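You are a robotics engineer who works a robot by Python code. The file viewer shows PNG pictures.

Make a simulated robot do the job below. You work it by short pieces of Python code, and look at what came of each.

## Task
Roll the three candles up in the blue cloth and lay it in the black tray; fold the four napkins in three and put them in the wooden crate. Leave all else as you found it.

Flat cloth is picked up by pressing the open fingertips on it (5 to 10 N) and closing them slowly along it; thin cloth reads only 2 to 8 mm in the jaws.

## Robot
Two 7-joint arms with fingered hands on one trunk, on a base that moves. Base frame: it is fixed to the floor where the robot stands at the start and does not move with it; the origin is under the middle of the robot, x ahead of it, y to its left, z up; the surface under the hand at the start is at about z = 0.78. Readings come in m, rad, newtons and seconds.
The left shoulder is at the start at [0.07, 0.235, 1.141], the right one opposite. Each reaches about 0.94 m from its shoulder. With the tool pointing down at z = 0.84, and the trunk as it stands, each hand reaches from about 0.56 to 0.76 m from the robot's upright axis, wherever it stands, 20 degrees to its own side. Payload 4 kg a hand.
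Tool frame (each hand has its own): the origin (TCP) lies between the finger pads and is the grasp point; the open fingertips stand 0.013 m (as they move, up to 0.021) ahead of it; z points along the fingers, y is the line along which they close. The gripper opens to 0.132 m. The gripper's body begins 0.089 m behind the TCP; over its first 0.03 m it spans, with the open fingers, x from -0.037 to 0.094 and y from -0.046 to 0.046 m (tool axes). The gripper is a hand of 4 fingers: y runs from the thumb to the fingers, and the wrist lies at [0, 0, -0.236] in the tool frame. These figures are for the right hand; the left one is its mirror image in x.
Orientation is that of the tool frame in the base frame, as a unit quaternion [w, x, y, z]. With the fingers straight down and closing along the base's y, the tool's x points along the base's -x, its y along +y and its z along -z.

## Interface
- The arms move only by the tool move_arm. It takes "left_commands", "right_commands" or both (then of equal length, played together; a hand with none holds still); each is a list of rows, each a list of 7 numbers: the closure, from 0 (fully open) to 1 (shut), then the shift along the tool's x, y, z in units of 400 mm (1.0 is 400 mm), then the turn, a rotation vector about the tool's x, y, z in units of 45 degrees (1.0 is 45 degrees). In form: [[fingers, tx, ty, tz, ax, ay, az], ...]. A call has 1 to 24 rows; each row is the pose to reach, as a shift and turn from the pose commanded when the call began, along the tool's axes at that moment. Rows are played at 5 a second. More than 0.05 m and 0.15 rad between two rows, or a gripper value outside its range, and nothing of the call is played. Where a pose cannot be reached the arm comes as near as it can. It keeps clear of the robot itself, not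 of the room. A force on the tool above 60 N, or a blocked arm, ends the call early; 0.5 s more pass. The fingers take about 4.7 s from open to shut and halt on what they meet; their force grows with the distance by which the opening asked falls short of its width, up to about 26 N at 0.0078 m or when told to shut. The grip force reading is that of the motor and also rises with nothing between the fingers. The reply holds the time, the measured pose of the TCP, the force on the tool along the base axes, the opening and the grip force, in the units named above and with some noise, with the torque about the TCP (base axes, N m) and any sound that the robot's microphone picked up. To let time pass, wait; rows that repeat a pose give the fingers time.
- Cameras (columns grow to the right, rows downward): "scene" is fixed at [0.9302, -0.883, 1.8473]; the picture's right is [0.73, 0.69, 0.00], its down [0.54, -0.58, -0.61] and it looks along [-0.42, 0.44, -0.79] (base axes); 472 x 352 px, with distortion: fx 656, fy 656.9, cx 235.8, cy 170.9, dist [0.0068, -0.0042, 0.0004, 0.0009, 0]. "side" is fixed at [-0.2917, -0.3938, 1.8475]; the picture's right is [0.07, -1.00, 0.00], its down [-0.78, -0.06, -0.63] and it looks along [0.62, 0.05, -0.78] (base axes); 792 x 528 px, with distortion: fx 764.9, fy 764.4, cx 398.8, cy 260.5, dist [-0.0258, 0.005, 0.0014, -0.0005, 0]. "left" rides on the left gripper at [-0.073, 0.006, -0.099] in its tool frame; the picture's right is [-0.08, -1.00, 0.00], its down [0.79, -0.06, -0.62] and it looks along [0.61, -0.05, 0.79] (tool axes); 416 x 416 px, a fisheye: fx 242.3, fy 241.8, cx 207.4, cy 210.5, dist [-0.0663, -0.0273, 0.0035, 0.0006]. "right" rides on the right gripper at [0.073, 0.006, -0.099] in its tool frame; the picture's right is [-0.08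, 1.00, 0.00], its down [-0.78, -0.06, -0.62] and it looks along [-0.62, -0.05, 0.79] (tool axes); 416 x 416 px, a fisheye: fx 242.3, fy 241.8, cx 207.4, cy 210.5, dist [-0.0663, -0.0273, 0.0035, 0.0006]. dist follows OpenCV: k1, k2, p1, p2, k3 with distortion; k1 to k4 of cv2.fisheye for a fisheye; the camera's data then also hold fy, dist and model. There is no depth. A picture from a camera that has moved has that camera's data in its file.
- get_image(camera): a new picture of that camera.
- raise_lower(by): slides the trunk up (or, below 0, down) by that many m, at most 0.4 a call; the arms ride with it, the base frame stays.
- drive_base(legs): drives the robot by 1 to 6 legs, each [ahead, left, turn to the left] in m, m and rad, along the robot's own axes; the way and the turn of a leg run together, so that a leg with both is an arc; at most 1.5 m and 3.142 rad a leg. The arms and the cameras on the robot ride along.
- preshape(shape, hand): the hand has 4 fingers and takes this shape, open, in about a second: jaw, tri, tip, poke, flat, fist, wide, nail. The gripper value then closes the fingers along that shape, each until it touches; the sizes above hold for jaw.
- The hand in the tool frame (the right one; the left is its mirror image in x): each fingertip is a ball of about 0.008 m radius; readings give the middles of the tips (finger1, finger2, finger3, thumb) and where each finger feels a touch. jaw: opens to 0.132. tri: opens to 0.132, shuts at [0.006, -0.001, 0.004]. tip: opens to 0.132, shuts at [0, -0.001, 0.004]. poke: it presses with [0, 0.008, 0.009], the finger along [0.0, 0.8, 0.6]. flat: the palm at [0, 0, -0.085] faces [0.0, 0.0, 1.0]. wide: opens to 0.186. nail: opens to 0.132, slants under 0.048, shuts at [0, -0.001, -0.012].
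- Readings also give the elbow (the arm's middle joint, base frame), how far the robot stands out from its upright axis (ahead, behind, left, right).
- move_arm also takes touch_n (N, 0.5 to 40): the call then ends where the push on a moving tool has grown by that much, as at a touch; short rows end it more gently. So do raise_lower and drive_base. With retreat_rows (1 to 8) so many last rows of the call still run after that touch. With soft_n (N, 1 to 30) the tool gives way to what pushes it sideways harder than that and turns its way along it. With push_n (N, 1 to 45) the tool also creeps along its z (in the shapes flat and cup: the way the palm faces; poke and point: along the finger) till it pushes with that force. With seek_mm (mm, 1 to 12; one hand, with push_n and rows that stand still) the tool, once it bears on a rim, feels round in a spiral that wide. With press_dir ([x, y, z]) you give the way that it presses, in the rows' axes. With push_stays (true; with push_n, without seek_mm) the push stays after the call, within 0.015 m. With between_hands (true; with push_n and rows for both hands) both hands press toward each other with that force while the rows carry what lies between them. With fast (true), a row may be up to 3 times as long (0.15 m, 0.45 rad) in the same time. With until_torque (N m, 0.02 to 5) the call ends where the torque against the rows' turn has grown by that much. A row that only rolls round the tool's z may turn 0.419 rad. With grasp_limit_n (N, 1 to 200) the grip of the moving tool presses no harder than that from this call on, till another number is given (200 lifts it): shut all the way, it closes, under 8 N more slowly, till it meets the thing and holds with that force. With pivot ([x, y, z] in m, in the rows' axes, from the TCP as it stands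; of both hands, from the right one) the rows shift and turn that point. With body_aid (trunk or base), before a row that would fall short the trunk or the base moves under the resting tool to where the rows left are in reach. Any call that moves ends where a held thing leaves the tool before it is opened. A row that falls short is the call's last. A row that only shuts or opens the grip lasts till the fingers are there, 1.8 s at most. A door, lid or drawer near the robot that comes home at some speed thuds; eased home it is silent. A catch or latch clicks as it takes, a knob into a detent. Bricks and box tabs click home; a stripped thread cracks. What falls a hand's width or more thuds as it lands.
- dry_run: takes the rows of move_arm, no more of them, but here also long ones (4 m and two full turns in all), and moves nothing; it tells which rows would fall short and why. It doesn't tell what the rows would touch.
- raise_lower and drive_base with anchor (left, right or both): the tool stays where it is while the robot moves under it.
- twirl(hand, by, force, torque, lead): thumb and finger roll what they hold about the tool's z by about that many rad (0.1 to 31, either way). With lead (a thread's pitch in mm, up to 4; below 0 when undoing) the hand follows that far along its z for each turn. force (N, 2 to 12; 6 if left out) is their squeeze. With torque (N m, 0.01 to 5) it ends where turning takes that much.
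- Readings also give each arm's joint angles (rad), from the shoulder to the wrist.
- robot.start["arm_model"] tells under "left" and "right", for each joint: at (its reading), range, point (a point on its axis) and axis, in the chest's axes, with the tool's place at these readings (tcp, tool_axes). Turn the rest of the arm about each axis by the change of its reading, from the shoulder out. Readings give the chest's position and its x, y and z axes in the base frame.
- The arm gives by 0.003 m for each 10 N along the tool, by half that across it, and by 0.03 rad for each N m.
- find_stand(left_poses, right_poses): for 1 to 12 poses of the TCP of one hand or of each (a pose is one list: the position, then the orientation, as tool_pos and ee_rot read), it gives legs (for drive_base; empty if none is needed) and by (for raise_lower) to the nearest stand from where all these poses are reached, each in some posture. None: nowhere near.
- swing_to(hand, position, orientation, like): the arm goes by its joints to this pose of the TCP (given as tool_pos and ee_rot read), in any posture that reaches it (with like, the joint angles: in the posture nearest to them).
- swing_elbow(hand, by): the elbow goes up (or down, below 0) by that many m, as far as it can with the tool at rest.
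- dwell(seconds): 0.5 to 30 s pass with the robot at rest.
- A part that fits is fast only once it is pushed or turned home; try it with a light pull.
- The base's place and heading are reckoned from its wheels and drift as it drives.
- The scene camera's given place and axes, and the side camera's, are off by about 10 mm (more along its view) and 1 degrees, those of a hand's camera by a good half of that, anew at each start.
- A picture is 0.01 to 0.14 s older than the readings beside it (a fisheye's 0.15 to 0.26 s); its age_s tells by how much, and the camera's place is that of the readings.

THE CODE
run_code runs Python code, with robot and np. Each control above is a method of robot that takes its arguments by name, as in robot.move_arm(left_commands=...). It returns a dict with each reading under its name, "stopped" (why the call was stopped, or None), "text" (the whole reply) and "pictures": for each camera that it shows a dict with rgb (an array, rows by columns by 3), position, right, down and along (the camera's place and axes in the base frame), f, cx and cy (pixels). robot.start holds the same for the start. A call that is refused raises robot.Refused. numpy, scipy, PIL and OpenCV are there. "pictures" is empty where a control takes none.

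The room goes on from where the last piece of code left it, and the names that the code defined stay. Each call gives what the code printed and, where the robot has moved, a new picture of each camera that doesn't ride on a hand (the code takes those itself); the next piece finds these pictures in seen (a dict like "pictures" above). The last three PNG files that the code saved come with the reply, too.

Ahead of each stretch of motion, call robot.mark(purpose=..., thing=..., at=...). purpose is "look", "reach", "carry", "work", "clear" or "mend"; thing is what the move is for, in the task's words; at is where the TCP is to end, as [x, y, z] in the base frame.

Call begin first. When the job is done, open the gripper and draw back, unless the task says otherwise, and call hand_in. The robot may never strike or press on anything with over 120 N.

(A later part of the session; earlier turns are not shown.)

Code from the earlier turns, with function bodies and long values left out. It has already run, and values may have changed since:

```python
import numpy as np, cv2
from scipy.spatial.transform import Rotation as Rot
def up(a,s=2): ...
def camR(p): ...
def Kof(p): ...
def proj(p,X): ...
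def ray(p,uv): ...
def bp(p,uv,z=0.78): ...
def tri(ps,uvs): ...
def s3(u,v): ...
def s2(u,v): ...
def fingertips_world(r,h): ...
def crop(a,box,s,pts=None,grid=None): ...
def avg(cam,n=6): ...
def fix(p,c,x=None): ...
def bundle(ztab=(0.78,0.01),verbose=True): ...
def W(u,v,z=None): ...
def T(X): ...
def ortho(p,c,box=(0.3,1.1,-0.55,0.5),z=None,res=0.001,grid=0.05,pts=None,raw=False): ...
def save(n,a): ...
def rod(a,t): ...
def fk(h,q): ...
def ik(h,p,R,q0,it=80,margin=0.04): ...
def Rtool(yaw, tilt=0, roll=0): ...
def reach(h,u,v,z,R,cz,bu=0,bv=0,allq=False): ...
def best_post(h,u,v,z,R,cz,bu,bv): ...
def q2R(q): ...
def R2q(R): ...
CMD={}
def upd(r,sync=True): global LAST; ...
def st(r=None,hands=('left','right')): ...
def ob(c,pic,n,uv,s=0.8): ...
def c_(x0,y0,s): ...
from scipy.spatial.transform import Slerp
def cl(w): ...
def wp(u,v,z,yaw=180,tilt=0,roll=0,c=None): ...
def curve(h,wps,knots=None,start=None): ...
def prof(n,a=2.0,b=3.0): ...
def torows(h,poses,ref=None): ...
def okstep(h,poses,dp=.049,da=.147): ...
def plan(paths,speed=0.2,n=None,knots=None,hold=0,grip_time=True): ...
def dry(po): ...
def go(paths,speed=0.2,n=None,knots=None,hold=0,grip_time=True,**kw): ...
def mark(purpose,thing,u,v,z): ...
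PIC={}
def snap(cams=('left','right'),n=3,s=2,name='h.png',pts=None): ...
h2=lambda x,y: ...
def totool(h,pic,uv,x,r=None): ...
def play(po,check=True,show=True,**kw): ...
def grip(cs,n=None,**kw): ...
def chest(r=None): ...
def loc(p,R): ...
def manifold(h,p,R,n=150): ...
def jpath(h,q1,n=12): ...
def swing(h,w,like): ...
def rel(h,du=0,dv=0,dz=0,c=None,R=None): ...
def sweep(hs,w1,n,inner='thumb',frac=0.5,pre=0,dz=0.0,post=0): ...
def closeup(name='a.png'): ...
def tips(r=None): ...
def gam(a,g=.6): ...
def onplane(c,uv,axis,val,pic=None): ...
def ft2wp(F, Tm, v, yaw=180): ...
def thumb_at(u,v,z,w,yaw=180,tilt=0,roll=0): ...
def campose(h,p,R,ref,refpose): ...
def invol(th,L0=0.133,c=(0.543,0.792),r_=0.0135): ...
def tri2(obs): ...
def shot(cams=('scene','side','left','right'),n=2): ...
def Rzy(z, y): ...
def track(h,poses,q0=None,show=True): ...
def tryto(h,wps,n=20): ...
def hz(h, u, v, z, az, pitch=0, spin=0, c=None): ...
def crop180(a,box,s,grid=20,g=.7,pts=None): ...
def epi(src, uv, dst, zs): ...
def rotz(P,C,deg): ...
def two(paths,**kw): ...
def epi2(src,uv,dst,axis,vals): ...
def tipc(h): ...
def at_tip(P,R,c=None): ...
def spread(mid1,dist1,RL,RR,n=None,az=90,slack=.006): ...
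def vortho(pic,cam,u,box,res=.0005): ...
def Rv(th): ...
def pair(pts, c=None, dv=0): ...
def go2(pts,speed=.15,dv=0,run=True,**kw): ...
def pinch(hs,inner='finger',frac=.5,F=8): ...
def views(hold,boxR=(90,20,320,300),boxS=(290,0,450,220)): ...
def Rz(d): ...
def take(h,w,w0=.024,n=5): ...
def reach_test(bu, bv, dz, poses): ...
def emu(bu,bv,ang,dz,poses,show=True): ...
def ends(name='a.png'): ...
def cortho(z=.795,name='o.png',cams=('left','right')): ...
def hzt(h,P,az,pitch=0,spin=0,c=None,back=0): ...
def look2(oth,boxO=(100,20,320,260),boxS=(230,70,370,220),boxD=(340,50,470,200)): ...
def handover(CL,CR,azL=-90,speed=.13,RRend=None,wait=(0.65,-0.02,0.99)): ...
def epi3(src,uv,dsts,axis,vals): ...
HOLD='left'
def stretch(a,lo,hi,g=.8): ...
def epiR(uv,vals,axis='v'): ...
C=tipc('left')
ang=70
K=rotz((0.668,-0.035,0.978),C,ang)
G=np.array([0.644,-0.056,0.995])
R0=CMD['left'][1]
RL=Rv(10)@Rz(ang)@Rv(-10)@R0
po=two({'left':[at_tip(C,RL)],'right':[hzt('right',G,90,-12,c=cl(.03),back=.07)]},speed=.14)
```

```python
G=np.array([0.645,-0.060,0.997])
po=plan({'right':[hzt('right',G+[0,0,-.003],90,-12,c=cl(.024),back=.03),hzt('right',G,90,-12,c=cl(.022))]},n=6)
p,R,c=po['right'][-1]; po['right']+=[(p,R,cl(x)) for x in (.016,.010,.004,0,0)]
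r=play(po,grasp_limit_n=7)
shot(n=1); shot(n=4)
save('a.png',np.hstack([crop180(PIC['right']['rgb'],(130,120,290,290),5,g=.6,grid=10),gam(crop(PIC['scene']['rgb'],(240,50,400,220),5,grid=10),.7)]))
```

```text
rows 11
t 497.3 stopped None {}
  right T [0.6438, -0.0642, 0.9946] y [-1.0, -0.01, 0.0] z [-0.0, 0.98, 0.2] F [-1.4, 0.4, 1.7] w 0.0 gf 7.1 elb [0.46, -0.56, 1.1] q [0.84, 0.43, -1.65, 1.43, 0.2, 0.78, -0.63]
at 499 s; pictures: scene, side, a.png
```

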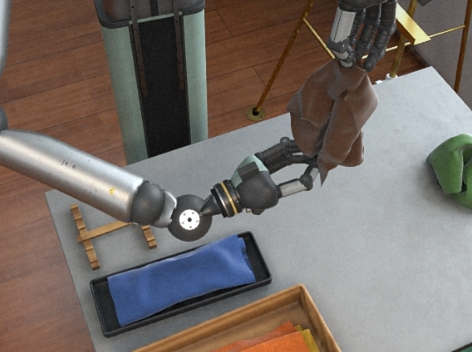

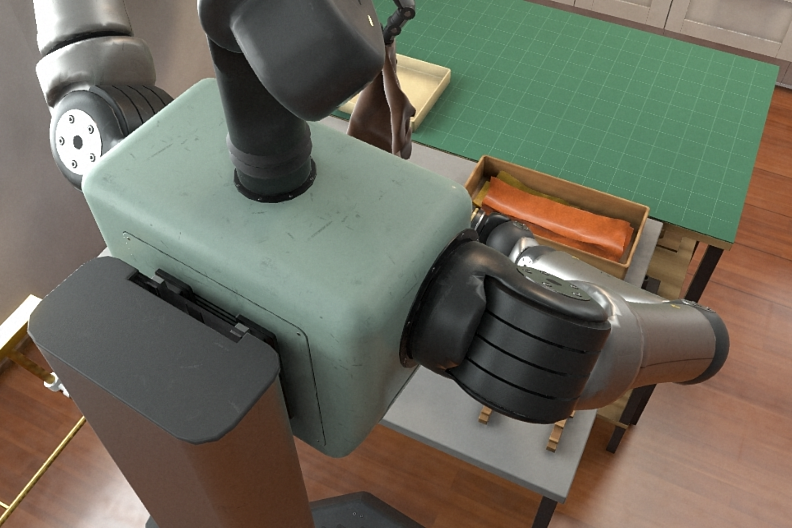

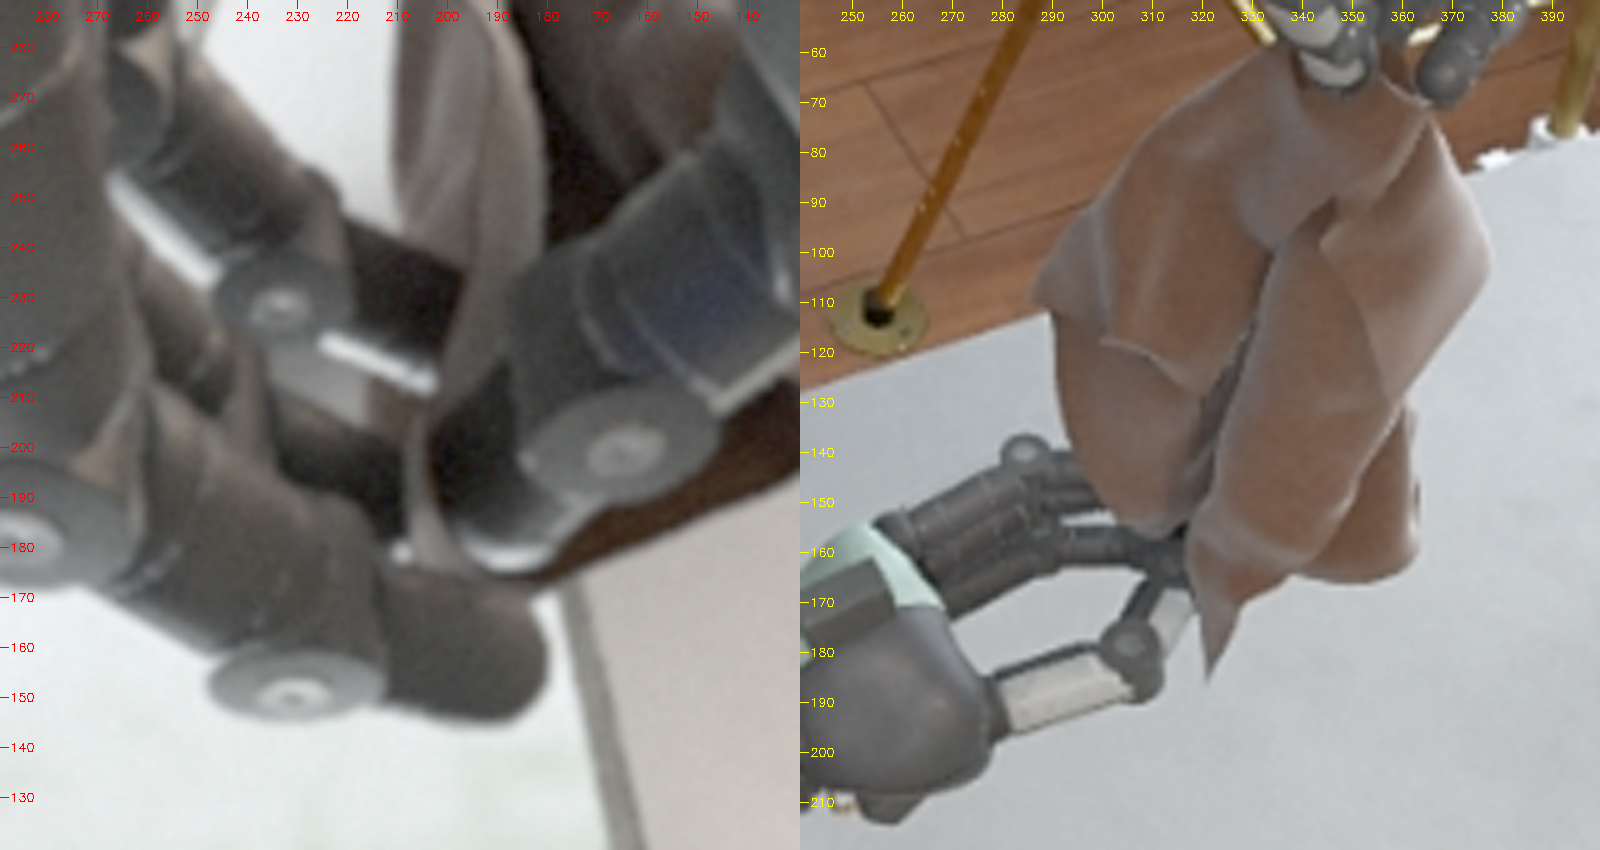

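```python
def swap(CR=(0.66,-0.20,1.21),RRend=None,wait=(0.645,-0.015,0.99),azL=-90,n=30,dmid=.17):
    a=tipc('left'); b=tipc('right'); RLc=CMD['left'][1]; RRc=CMD['right'][1]
    RLend=hz('left',0,0,0,azL,10)[1]
    sL=Slerp([0,1],Rot.from_matrix([RLc,RLend])); sR=Slerp([0,1],Rot.from_matrix([RRc,RRend]))
    wait=np.array(wait); CR=np.array(CR)
    PL=[at_tip((0.67,-0.02,1.20),sL(.15).as_matrix(),1.0),at_tip((0.665,-0.175+dmid,1.14),sL(.38).as_matrix(),1.0),at_tip((0.66,-0.175+dmid+.004,1.115),sL(.52).as_matrix(),cl(.024)),at_tip((0.655,0.03,1.06),sL(.75).as_matrix(),cl(.036)),at_tip(wait,RLend,cl(.036))]
    PR=[at_tip((0.648,-0.125,1.04),sR(.15).as_matrix()),at_tip((0.652,-0.175,1.12),sR(.38).as_matrix()),at_tip((0.655,-0.185,1.155),sR(.55).as_matrix()),at_tip((0.658,-0.195,1.19),sR(.78).as_matrix()),at_tip(CR,RRend)]
    po=plan({'left':PL,'right':PR},n=n,knots=np.array([.17,.38,.56,.78,1]))
    print(len(po['left']),dry(po)); [track(h,po[h]) for h in po]
    print('dist',[(round(float(np.linalg.norm(x[0]-y[0])),3),round(x[2],2)) for x,y in zip(po['left'],po['right'])])
    return po
po=swap(RRend=Rv(18)@Rtool(255))
```

```text
30 True
left err 0.0003 margin 0.25 q [ 1.4   1.29 -2.24  1.76  0.22  0.94 -0.6 ] elb [0.43 0.36 1.28]
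right err 0.0001 margin 0.44 q [ 2.53  0.11 -2.01  1.95 -0.96  0.46 -1.13] elb [ 0.44 -0.45  1.6 ]
dist [(0.241, 1.0), (0.231, 1.0), (0.221, 1.0), (0.212, 1.0), (0.204, 1.0), (0.196, 1.0), (0.187, 1.0), (0.18, 1.0), (0.176, 1.0), (0.176, 1.0), (0.178, 1.0), (0.18, 0.98), (0.183, 0.94), (0.185, 0.91), (0.189, 0.87), (0.193, 0.83), (0.199, 0.81), (0.209, 0.79), (0.222, 0.78), (0.236, 0.77), (0.25, 0.75), (0.261, 0.74), (0.269, 0.73), (0.276, 0.73), (0.281, 0.73), (0.285, 0.73), (0.289, 0.73), (0.291, 0.73), (0.293, 0.73), (0.294, 0.73)]
at 499 s; pictures: scene, side
```

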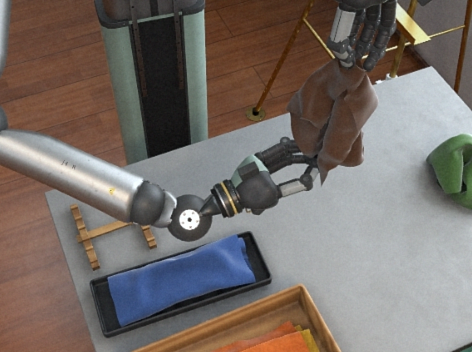

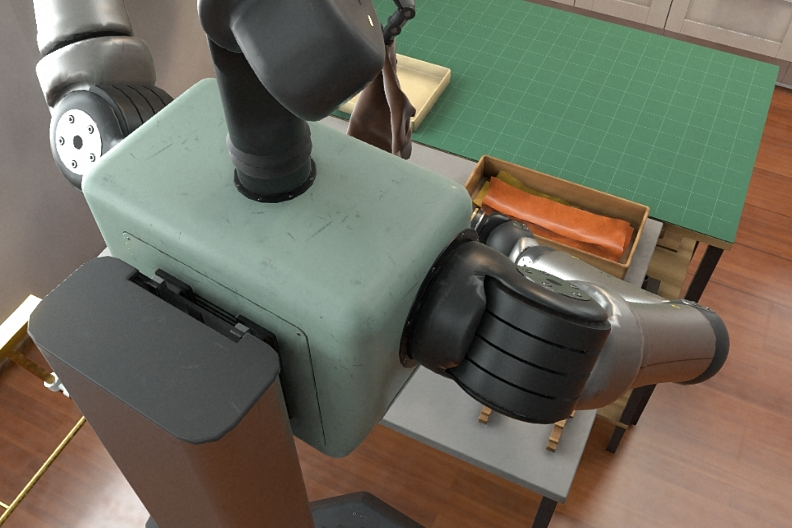

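```python
mark('carry','brown napkin',0.66,-0.20,1.21)
r=play(po); HOLD='right'
shot(n=1); shot(n=1); shot(n=4)
save('a.png',np.hstack([crop180(PIC['left']['rgb'],(110,10,310,250),4,g=.7,grid=10),gam(crop(PIC['right']['rgb'],(90,0,330,240),4,grid=20),.7)]))
save('b.png',np.hstack([gam(crop(PIC['scene']['rgb'],(180,80,330,270),6,grid=10),.7),gam(crop(PIC['side']['rgb'],(400,70,520,260),6,grid=10),.7)]))
```

```text
rows 30
t 506.4 stopped None {}
  left T [0.6449, -0.0073, 0.9908] y [-1.0, -0.0, 0.0] z [0.0, -0.98, -0.18] F [0.3, 1.0, -2.4] w 0.0347 gf 0.0 elb [0.42, 0.36, 1.28] q [1.31, 1.32, -2.1, 1.77, 0.12, 0.94, -0.65]
  right T [0.6574, -0.1981, 1.214] y [-0.24, -0.97, -0.08] z [0.31, -0.0, -0.95] F [1.0, -0.0, 0.6] w 0.0 gf 6.9 elb [0.43, -0.45, 1.6] q [2.54, 0.11, -2.0, 1.96, -0.96, 0.46, -1.12]
at 511 s; pictures: scene, side, a.png, b.png
```

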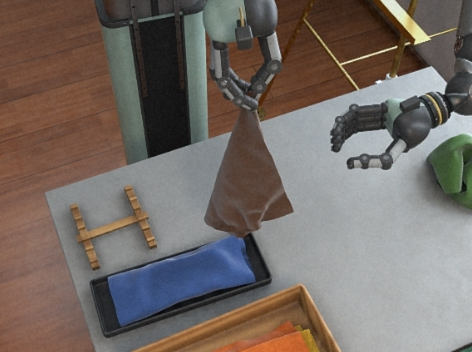

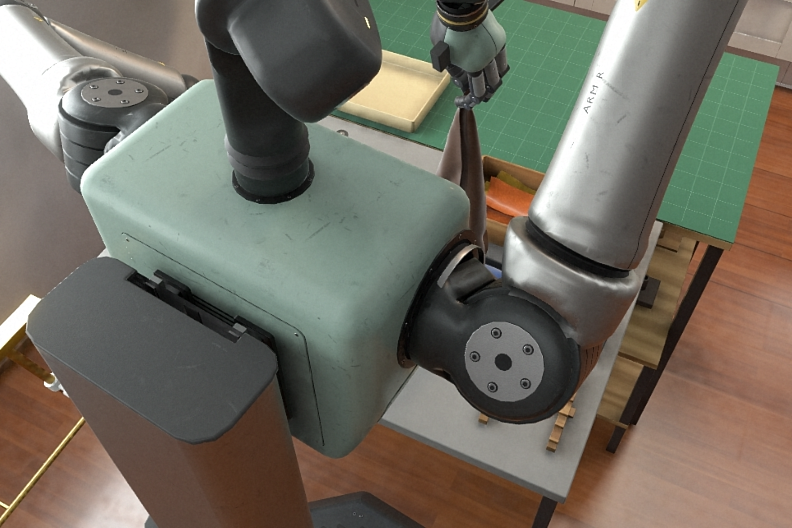

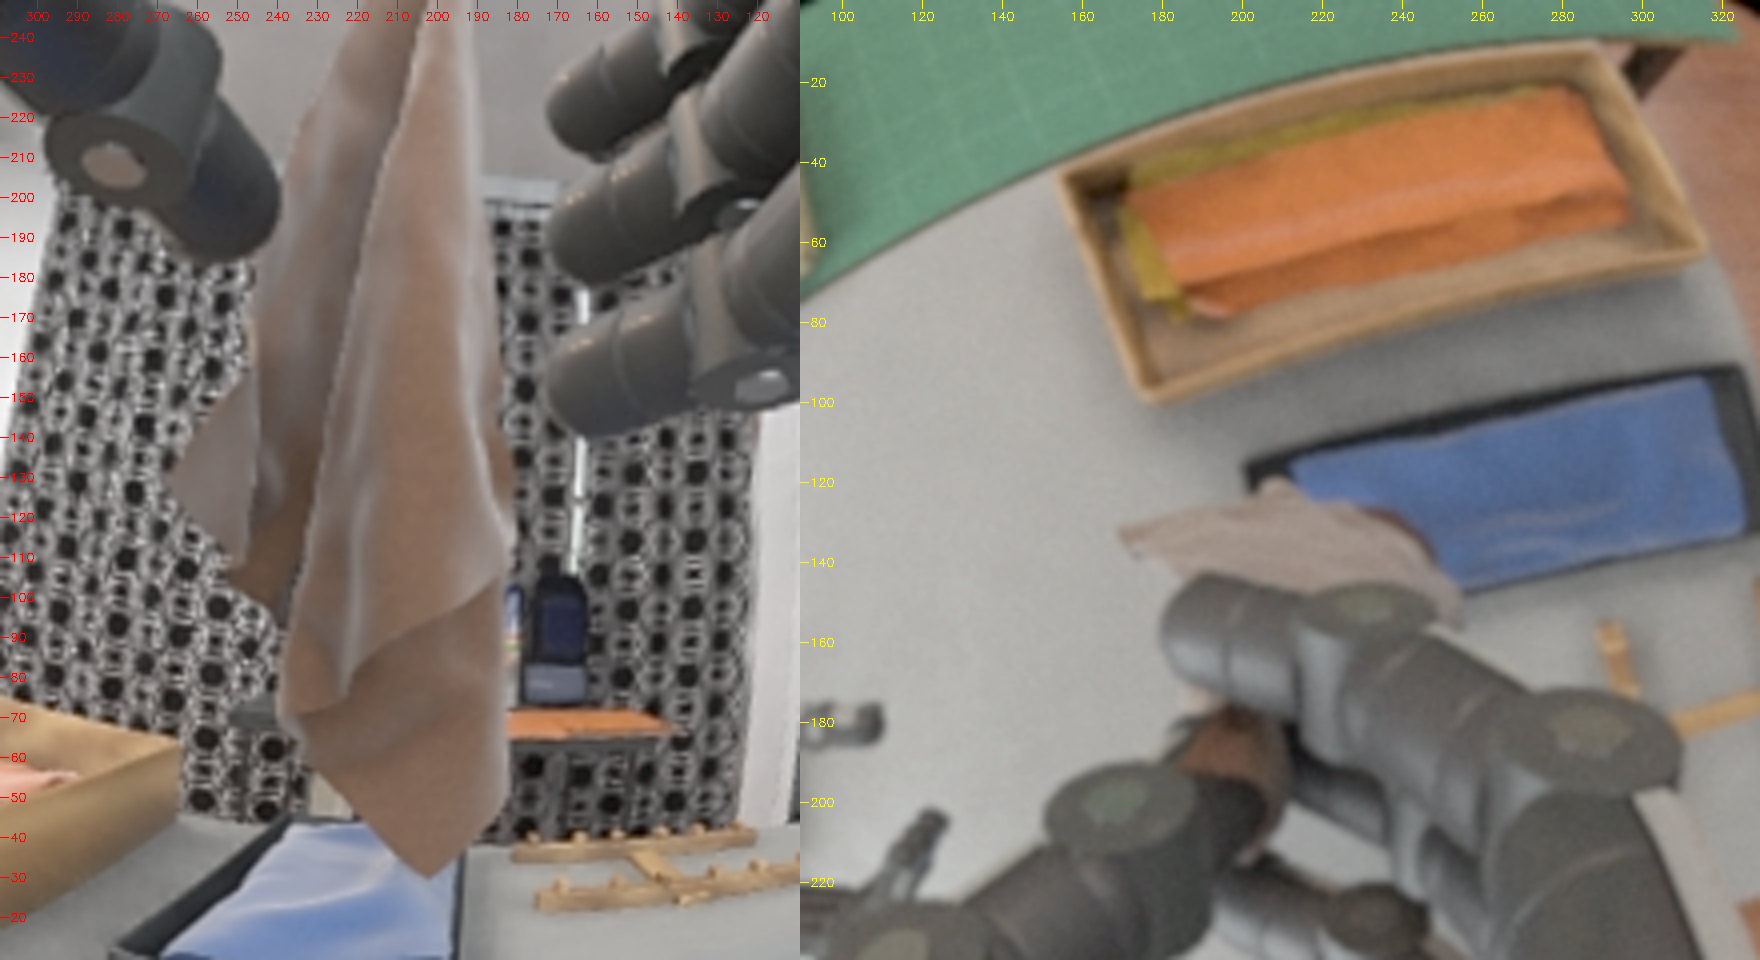

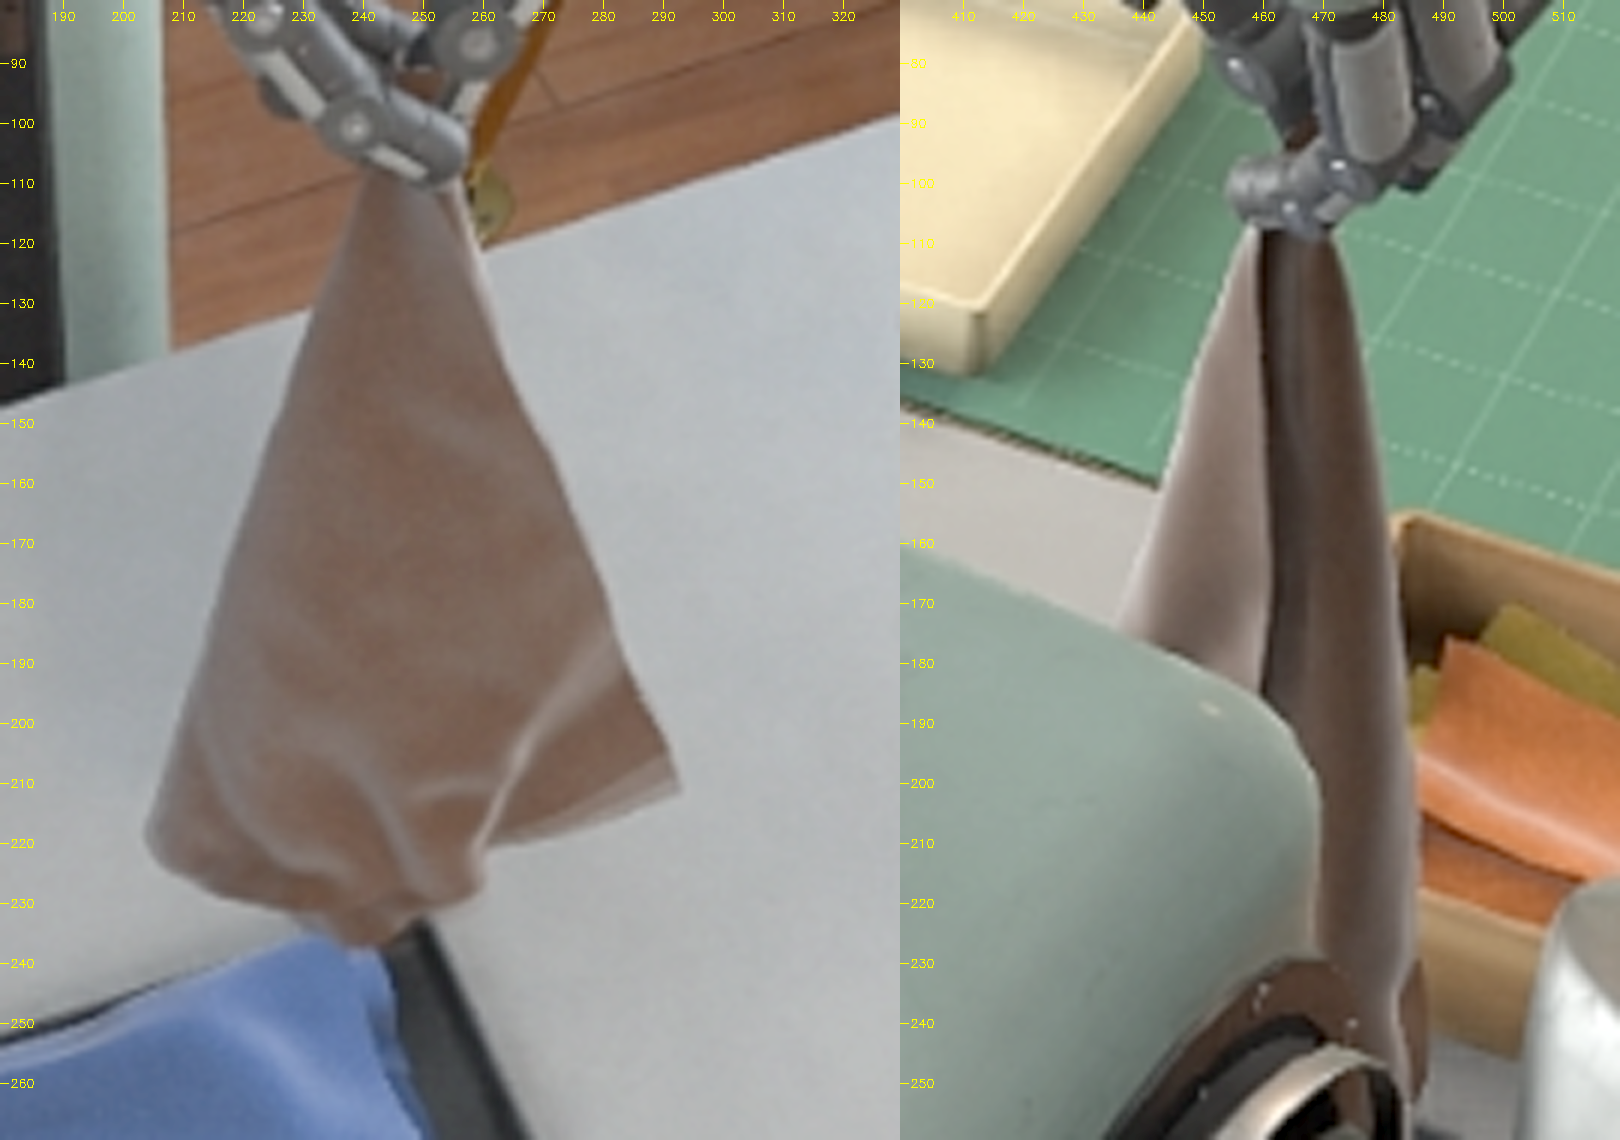

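```python
for uv in [(183,110),(190,150),(191,190),(238,72),(222,75),(224,160)]:
    print(uv); epi2('left',uv,['side','scene'],'v',[-.14,-.16,-.18,-.20])
print('D',tri2([(PIC['left'],'left',(266,129)),(PIC['scene'],'scene',(293,211))]))
save('a.png',crop180(PIC['left']['rgb'],(165,50,280,200),7,g=.8,grid=10))
```

```text
(183, 110)
   [0.619, -0.14, 0.955] d 0.270 {'side': [417.0, 222.0], 'scene': [267.0, 177.0]}
   [0.618, -0.16, 0.956] d 0.265 {'side': [428.0, 226.0], 'scene': [256.0, 180.0]}
   [0.616, -0.18, 0.958] d 0.261 {'side': [439.0, 231.0], 'scene': [245.0, 182.0]}
   [0.615, -0.2, 0.959] d 0.259 {'side': [450.0, 235.0], 'scene': [234.0, 185.0]}
(190, 150)
   [0.629, -0.14, 0.998] d 0.227 {'side': [420.0, 199.0], 'scene': [271.0, 166.0]}
   [0.629, -0.16, 1.003] d 0.218 {'side': [432.0, 201.0], 'scene': [260.0, 168.0]}
   [0.628, -0.18, 1.008] d 0.210 {'side': [444.0, 204.0], 'scene': [249.0, 169.0]}
   [0.627, -0.2, 1.013] d 0.204 {'side': [456.0, 206.0], 'scene': [237.0, 171.0]}
(191, 190)
   [0.633, -0.14, 1.044] d 0.183 {'side': [422.0, 176.0], 'scene': [274.0, 150.0]}
   [0.633, -0.16, 1.053] d 0.169 {'side': [434.0, 176.0], 'scene': [263.0, 150.0]}
   [0.632, -0.18, 1.061] d 0.157 {'side': [446.0, 177.0], 'scene': [251.0, 150.0]}
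   [0.632, -0.2, 1.07] d 0.147 {'side': [459.0, 177.0], 'scene': [239.0, 150.0]}
(238, 72)
   [0.672, -0.14, 0.908] d 0.313 {'side': [430.0, 220.0], 'scene': [279.0, 216.0]}
   [0.674, -0.16, 0.906] d 0.312 {'side': [441.0, 224.0], 'scene': [269.0, 222.0]}
   [0.677, -0.18, 0.903] d 0.313 {'side': [453.0, 228.0], 'scene': [259.0, 228.0]}
   [0.679, -0.2, 0.901] d 0.314 {'side': [464.0, 232.0], 'scene': [248.0, 234.0]}
(222, 75)
   [0.656, -0.14, 0.913] d 0.307 {'side': [426.0, 224.0], 'scene': [275.0, 207.0]}
   [0.657, -0.16, 0.912] d 0.306 {'side': [437.0, 228.0], 'scene': [265.0, 212.0]}
   [0.658, -0.18, 0.91] d 0.306 {'side': [448.0, 233.0], 'scene': [254.0, 217.0]}
   [0.66, -0.2, 0.908] d 0.307 {'side': [460.0, 237.0], 'scene': [244.0, 222.0]}
(224, 160)
   [0.666, -0.14, 1.006] d 0.217 {'side': [430.0, 180.0], 'scene': [282.0, 180.0]}
   [0.669, -0.16, 1.012] d 0.207 {'side': [443.0, 181.0], 'scene': [271.0, 183.0]}
   [0.671, -0.18, 1.017] d 0.199 {'side': [455.0, 181.0], 'scene': [260.0, 186.0]}
   [0.673, -0.2, 1.023] d 0.192 {'side': [468.0, 182.0], 'scene': [249.0, 189.0]}
D (array([ 0.7052, -0.1346,  0.9663]), [0.001, 0.001])
at 511 s; pictures: a.png
```

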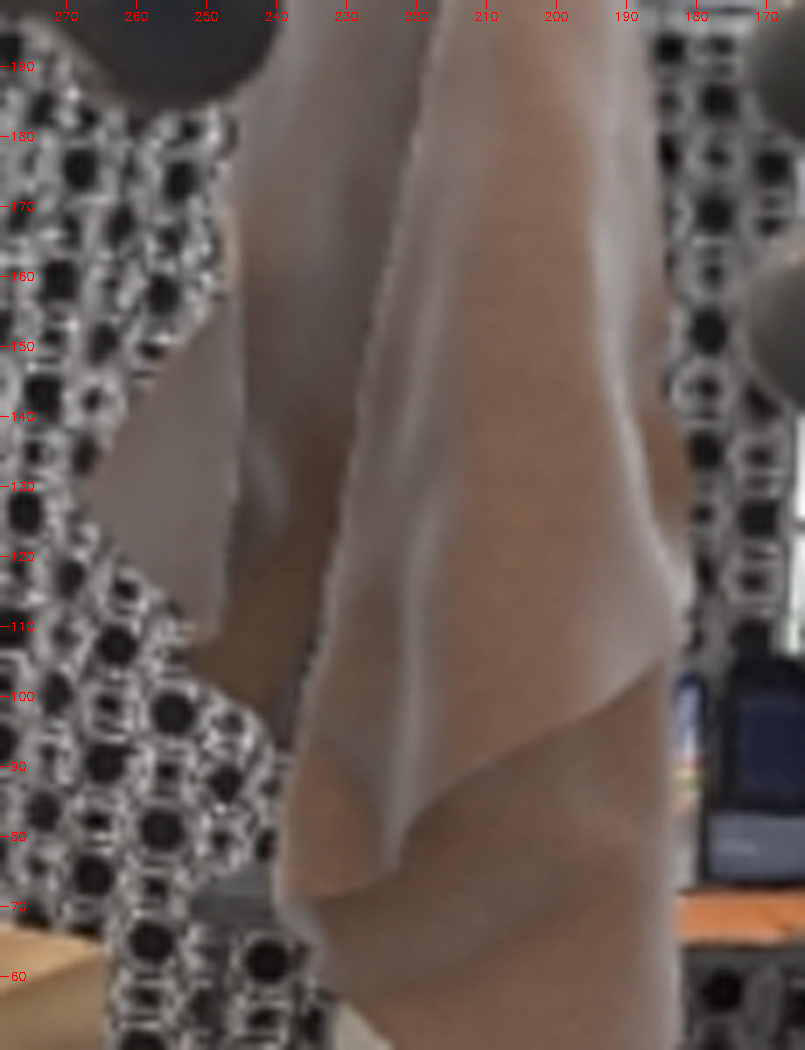

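```python
C=tipc('right')
po=two({'right':[at_tip(C,Rv(17)@Rtool(200)),at_tip(C+[0.005,0,0.005],Rv(15)@Rtool(143))]},speed=.16)
mark('carry','brown napkin',*C)
r=play(po)
shot(n=1); shot(n=1); shot(n=4)
save('a.png',np.hstack([crop180(PIC['left']['rgb'],(130,30,310,220),5,g=.7,grid=10),gam(crop(PIC['right']['rgb'],(130,30,310,220),5,grid=20),.7)]))
save('b.png',np.hstack([gam(crop(PIC['scene']['rgb'],(180,80,330,270),6,grid=10),.7),gam(crop(PIC['side']['rgb'],(400,70,520,260),6,grid=10),.7)]))
```

```text
rows 23 True
right err 0.0001 margin 0.24 q [ 2.35  0.16 -1.83  1.86 -1.22  0.44  0.69] elb [ 0.48 -0.47  1.56]
rows 23
t 516.7 stopped None {}
  right T [0.6623, -0.1988, 1.2197] y [-0.78, 0.59, -0.21] z [0.26, -0.0, -0.97] F [0.5, -0.2, 0.5] w 0.0 gf 6.7 elb [0.48, -0.47, 1.56] q [2.35, 0.15, -1.82, 1.86, -1.24, 0.44, 0.7]
at 517 s; pictures: scene, side, a.png, b.png
```

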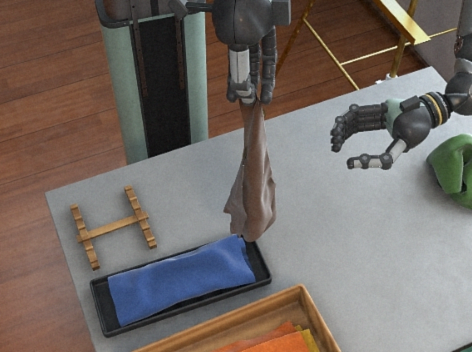

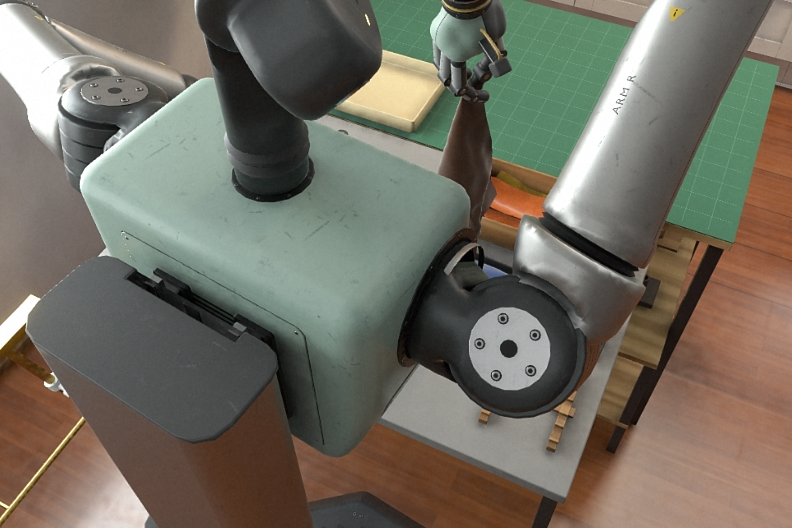

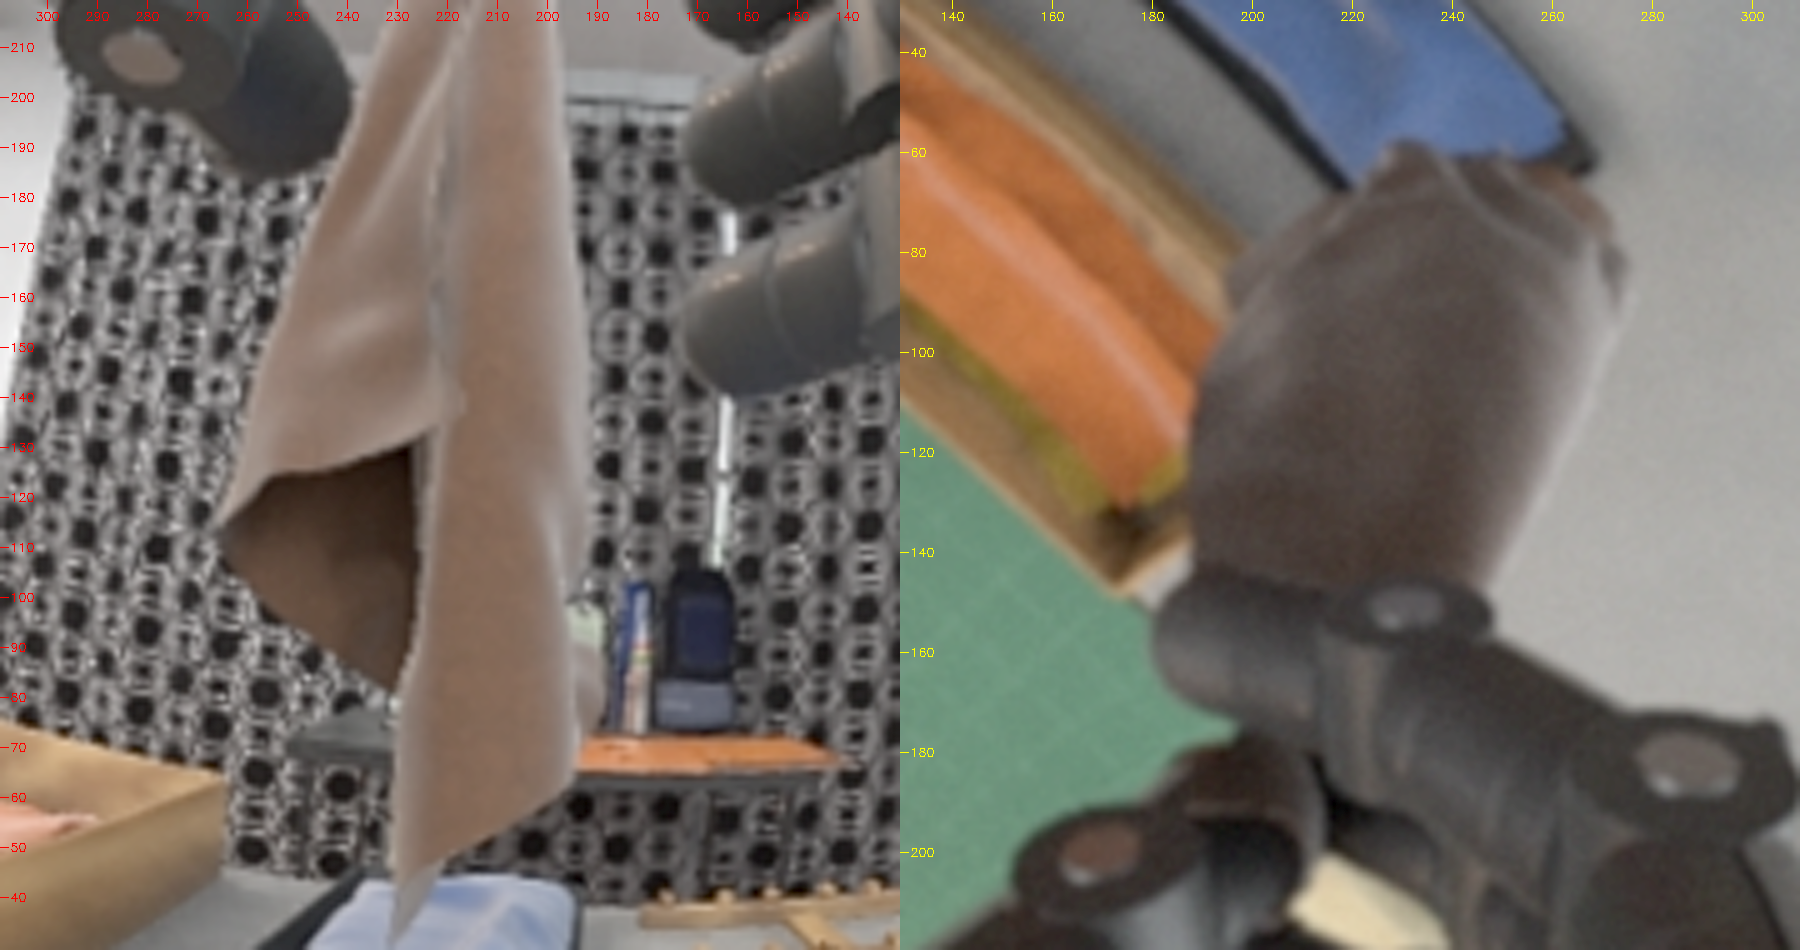

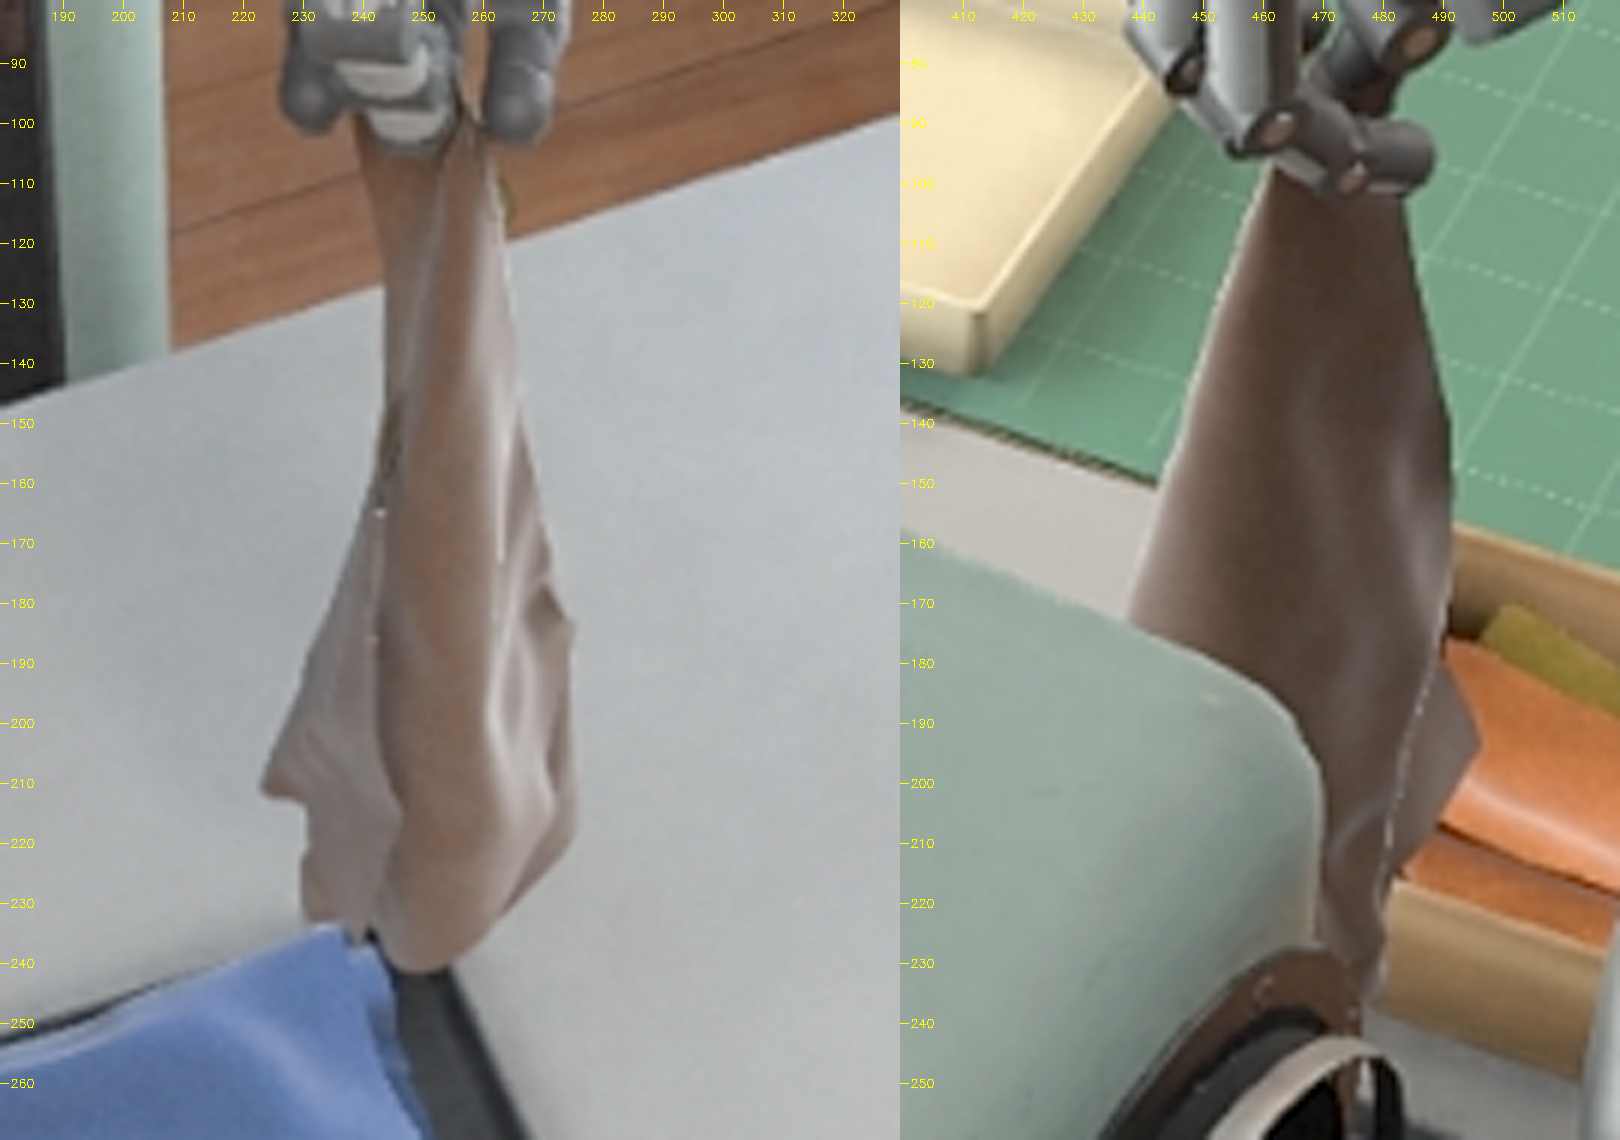

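```python
print('B',tri2([(PIC['left'],'left',(217,137)),(PIC['scene'],'scene',(275.5,184))]))
for uv in [(217,137),(222,160),(255,124),(266,114),(193,120),(205,125)]:
    print(uv); epi2('left',uv,['scene','side','right'],'v',[-.13,-.145,-.16,-.175,-.19,-.21])
shot(n=6)
save('a.png',np.hstack([crop180(stretch(PIC['left']['rgb'],40,190,1),(185,95,275,205),9,g=1,grid=10),crop(stretch(PIC['scene']['rgb'],50,200,1),(230,135,290,245),9,grid=10)]))
```

```text
B (array([ 0.6562, -0.144 ,  0.9827]), [0.0009, 0.0009])
(217, 137)
   [0.656, -0.13, 0.98] d 0.250 {'scene': [283.0, 183.0], 'side': [421.0, 194.0], 'right': [272.0, 112.0]}
   [0.657, -0.145, 0.982] d 0.244 {'scene': [275.0, 185.0], 'side': [430.0, 196.0], 'right': [266.0, 105.0]}
   [0.658, -0.16, 0.985] d 0.238 {'scene': [267.0, 188.0], 'side': [439.0, 197.0], 'right': [259.0, 99.0]}
   [0.659, -0.175, 0.988] d 0.233 {'scene': [259.0, 190.0], 'side': [448.0, 198.0], 'right': [252.0, 92.0]}
   [0.66, -0.19, 0.991] d 0.230 {'scene': [251.0, 193.0], 'side': [457.0, 200.0], 'right': [244.0, 85.0]}
   [0.662, -0.21, 0.994] d 0.226 {'scene': [240.0, 196.0], 'side': [470.0, 202.0], 'right': [234.0, 75.0]}
(222, 160)
   [0.663, -0.13, 1.004] d 0.227 {'scene': [286.0, 177.0], 'side': [424.0, 181.0], 'right': [269.0, 121.0]}
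   [0.665, -0.145, 1.008] d 0.219 {'scene': [278.0, 180.0], 'side': [433.0, 181.0], 'right': [261.0, 115.0]}
   [0.666, -0.16, 1.012] d 0.212 {'scene': [270.0, 182.0], 'side': [442.0, 182.0], 'right': [254.0, 108.0]}
   [0.668, -0.175, 1.016] d 0.205 {'scene': [262.0, 184.0], 'side': [452.0, 182.0], 'right': [246.0, 102.0]}
   [0.669, -0.19, 1.021] d 0.200 {'scene': [254.0, 186.0], 'side': [461.0, 183.0], 'right': [237.0, 95.0]}
   [0.672, -0.21, 1.026] d 0.194 {'scene': [243.0, 189.0], 'side': [474.0, 183.0], 'right': [225.0, 85.0]}
(255, 124)
   [0.693, -0.13, 0.962] d 0.269 {'scene': [292.0, 206.0], 'side': [431.0, 187.0], 'right': [253.0, 119.0]}
   [0.696, -0.145, 0.963] d 0.264 {'scene': [285.0, 210.0], 'side': [440.0, 188.0], 'right': [245.0, 113.0]}
   [0.7, -0.16, 0.965] d 0.260 {'scene': [277.0, 214.0], 'side': [449.0, 189.0], 'right': [237.0, 108.0]}
   [0.703, -0.175, 0.967] d 0.258 {'scene': [270.0, 219.0], 'side': [459.0, 190.0], 'right': [229.0, 102.0]}
   [0.706, -0.19, 0.968] d 0.255 {'scene': [262.0, 223.0], 'side': [468.0, 191.0], 'right': [221.0, 97.0]}
   [0.711, -0.21, 0.97] d 0.254 {'scene': [252.0, 228.0], 'side': [481.0, 192.0], 'right': [210.0, 90.0]}
(266, 114)
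   [0.703, -0.13, 0.949] d 0.282 {'scene': [294.0, 215.0], 'side': [433.0, 189.0], 'right': [248.0, 119.0]}
   [0.707, -0.145, 0.95] d 0.278 {'scene': [287.0, 220.0], 'side': [442.0, 190.0], 'right': [241.0, 114.0]}
   [0.711, -0.16, 0.951] d 0.276 {'scene': [280.0, 225.0], 'side': [452.0, 191.0], 'right': [233.0, 108.0]}
   [0.715, -0.175, 0.952] d 0.274 {'scene': [273.0, 229.0], 'side': [461.0, 192.0], 'right': [225.0, 103.0]}
   [0.719, -0.19, 0.953] d 0.273 {'scene': [265.0, 234.0], 'side': [470.0, 193.0], 'right': [216.0, 98.0]}
   [0.724, -0.21, 0.954] d 0.273 {'scene': [255.0, 241.0], 'side': [483.0, 194.0], 'right': [205.0, 91.0]}
(193, 120)
   [0.631, -0.13, 0.964] d 0.267 {'scene': [276.0, 177.0], 'side': [414.0, 211.0], 'right': [285.0, 101.0]}
   [0.63, -0.145, 0.966] d 0.262 {'scene': [268.0, 179.0], 'side': [423.0, 214.0], 'right': [280.0, 93.0]}
   [0.63, -0.16, 0.967] d 0.258 {'scene': [260.0, 181.0], 'side': [431.0, 217.0], 'right': [274.0, 86.0]}
   [0.629, -0.175, 0.969] d 0.254 {'scene': [251.0, 183.0], 'side': [440.0, 219.0], 'right': [268.0, 78.0]}
   [0.629, -0.19, 0.971] d 0.252 {'scene': [243.0, 185.0], 'side': [449.0, 222.0], 'right': [262.0, 70.0]}
   [0.628, -0.21, 0.973] d 0.250 {'scene': [231.0, 188.0], 'side': [460.0, 225.0], 'right': [253.0, 60.0]}
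(205, 125)
   [0.643, -0.13, 0.968] d 0.262 {'scene': [279.0, 181.0], 'side': [418.0, 204.0], 'right': [279.0, 105.0]}
   [0.643, -0.145, 0.97] d 0.256 {'scene': [271.0, 183.0], 'side': [426.0, 207.0], 'right': [273.0, 98.0]}
   [0.644, -0.16, 0.972] d 0.252 {'scene': [263.0, 186.0], 'side': [435.0, 209.0], 'right': [267.0, 91.0]}
   [0.644, -0.175, 0.974] d 0.248 {'scene': [255.0, 188.0], 'side': [444.0, 211.0], 'right': [260.0, 84.0]}
   [0.644, -0.19, 0.976] d 0.245 {'scene': [247.0, 190.0], 'side': [453.0, 213.0], 'right': [254.0, 76.0]}
   [0.644, -0.21, 0.979] d 0.242 {'scene': [235.0, 193.0], 'side': [465.0, 216.0], 'right': [244.0, 66.0]}
at 517 s; pictures: a.png
```

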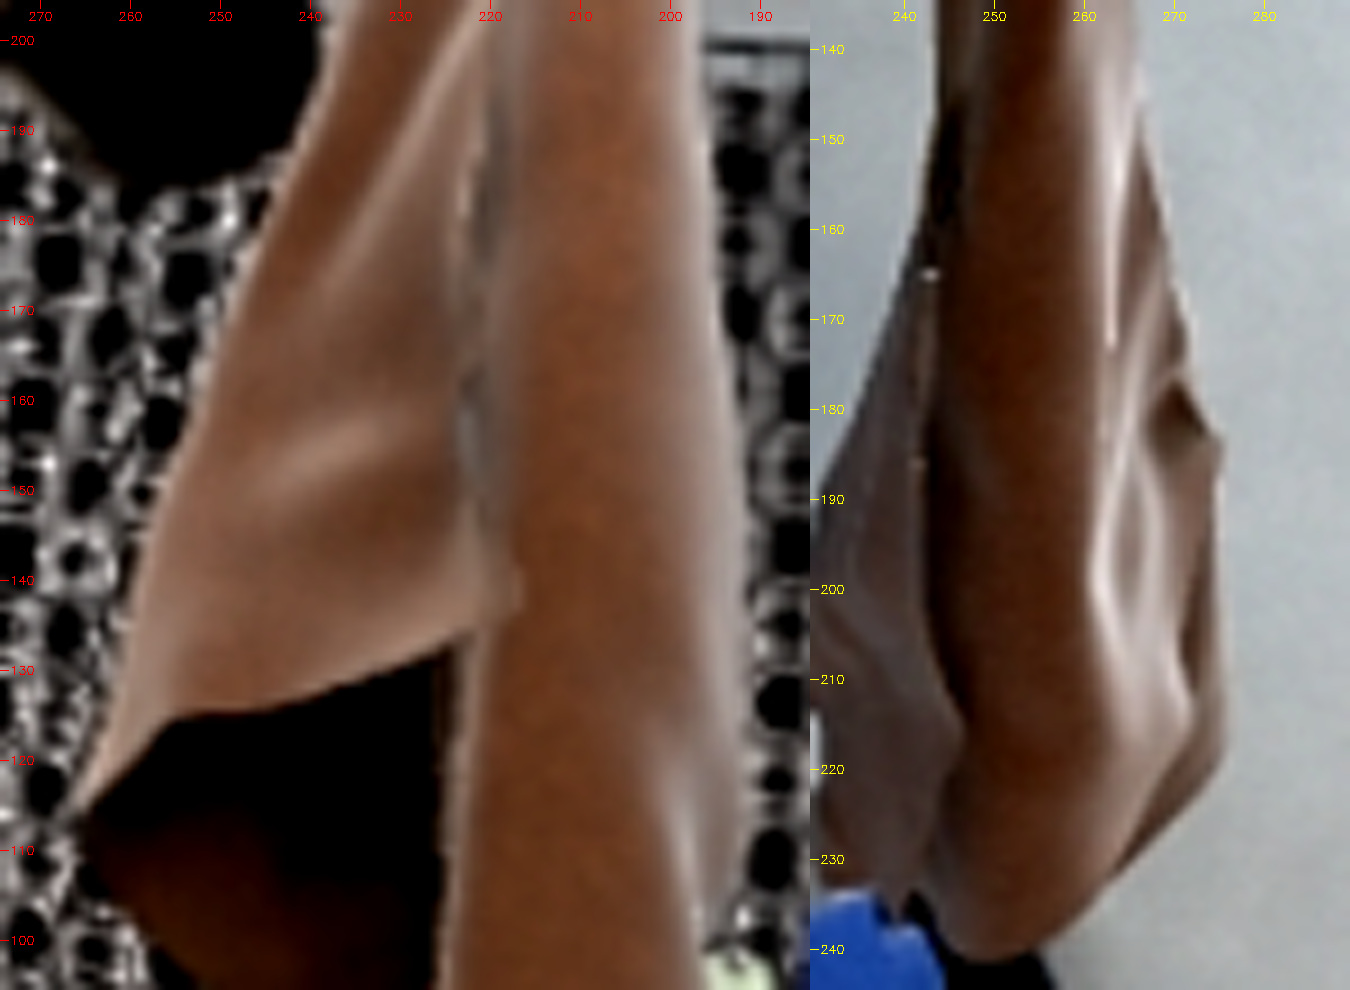

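```python
def fing_at(h,P,w,az,pitch=0):
    R=hz(h,0,0,0,az,pitch)[1]; return (W(*P)-R@np.array([0,w/2+.008,.005]),R,cl(w))
mark('reach','brown napkin corner',0.72,-0.165,0.99)
po=two({'left':[fing_at('left',(0.665,-0.075,0.955),.06,-90,7),fing_at('left',(0.688,-0.13,0.937),.075,-90,5),fing_at('left',(0.69,-0.174,0.936),.075,-90,5)]},speed=.1)
r=play(po)
shot(n=1); shot(n=1); shot(n=4)
save('a.png',np.hstack([crop180(PIC['left']['rgb'],(60,90,300,300),4,g=.7,grid=10),gam(crop(PIC['scene']['rgb'],(200,130,340,270),6,grid=10),.7)]))
```

```text
rows 13 True
left err 0.0003 margin 0.47 q [ 1.05  0.79 -1.89  1.36  0.35  0.84 -0.45] elb [0.53 0.25 1.18]
rows 13
t 520.0 stopped None {}
  left T [0.7361, -0.166, 0.9355] y [-1.0, -0.0, 0.0] z [0.0, -1.0, -0.09] F [0.3, 1.0, -2.4] w 0.0753 gf 0.1 elb [0.52, 0.25, 1.18] q [1.03, 0.81, -1.86, 1.38, 0.31, 0.85, -0.48]
at 521 s; pictures: scene, side, a.png
```

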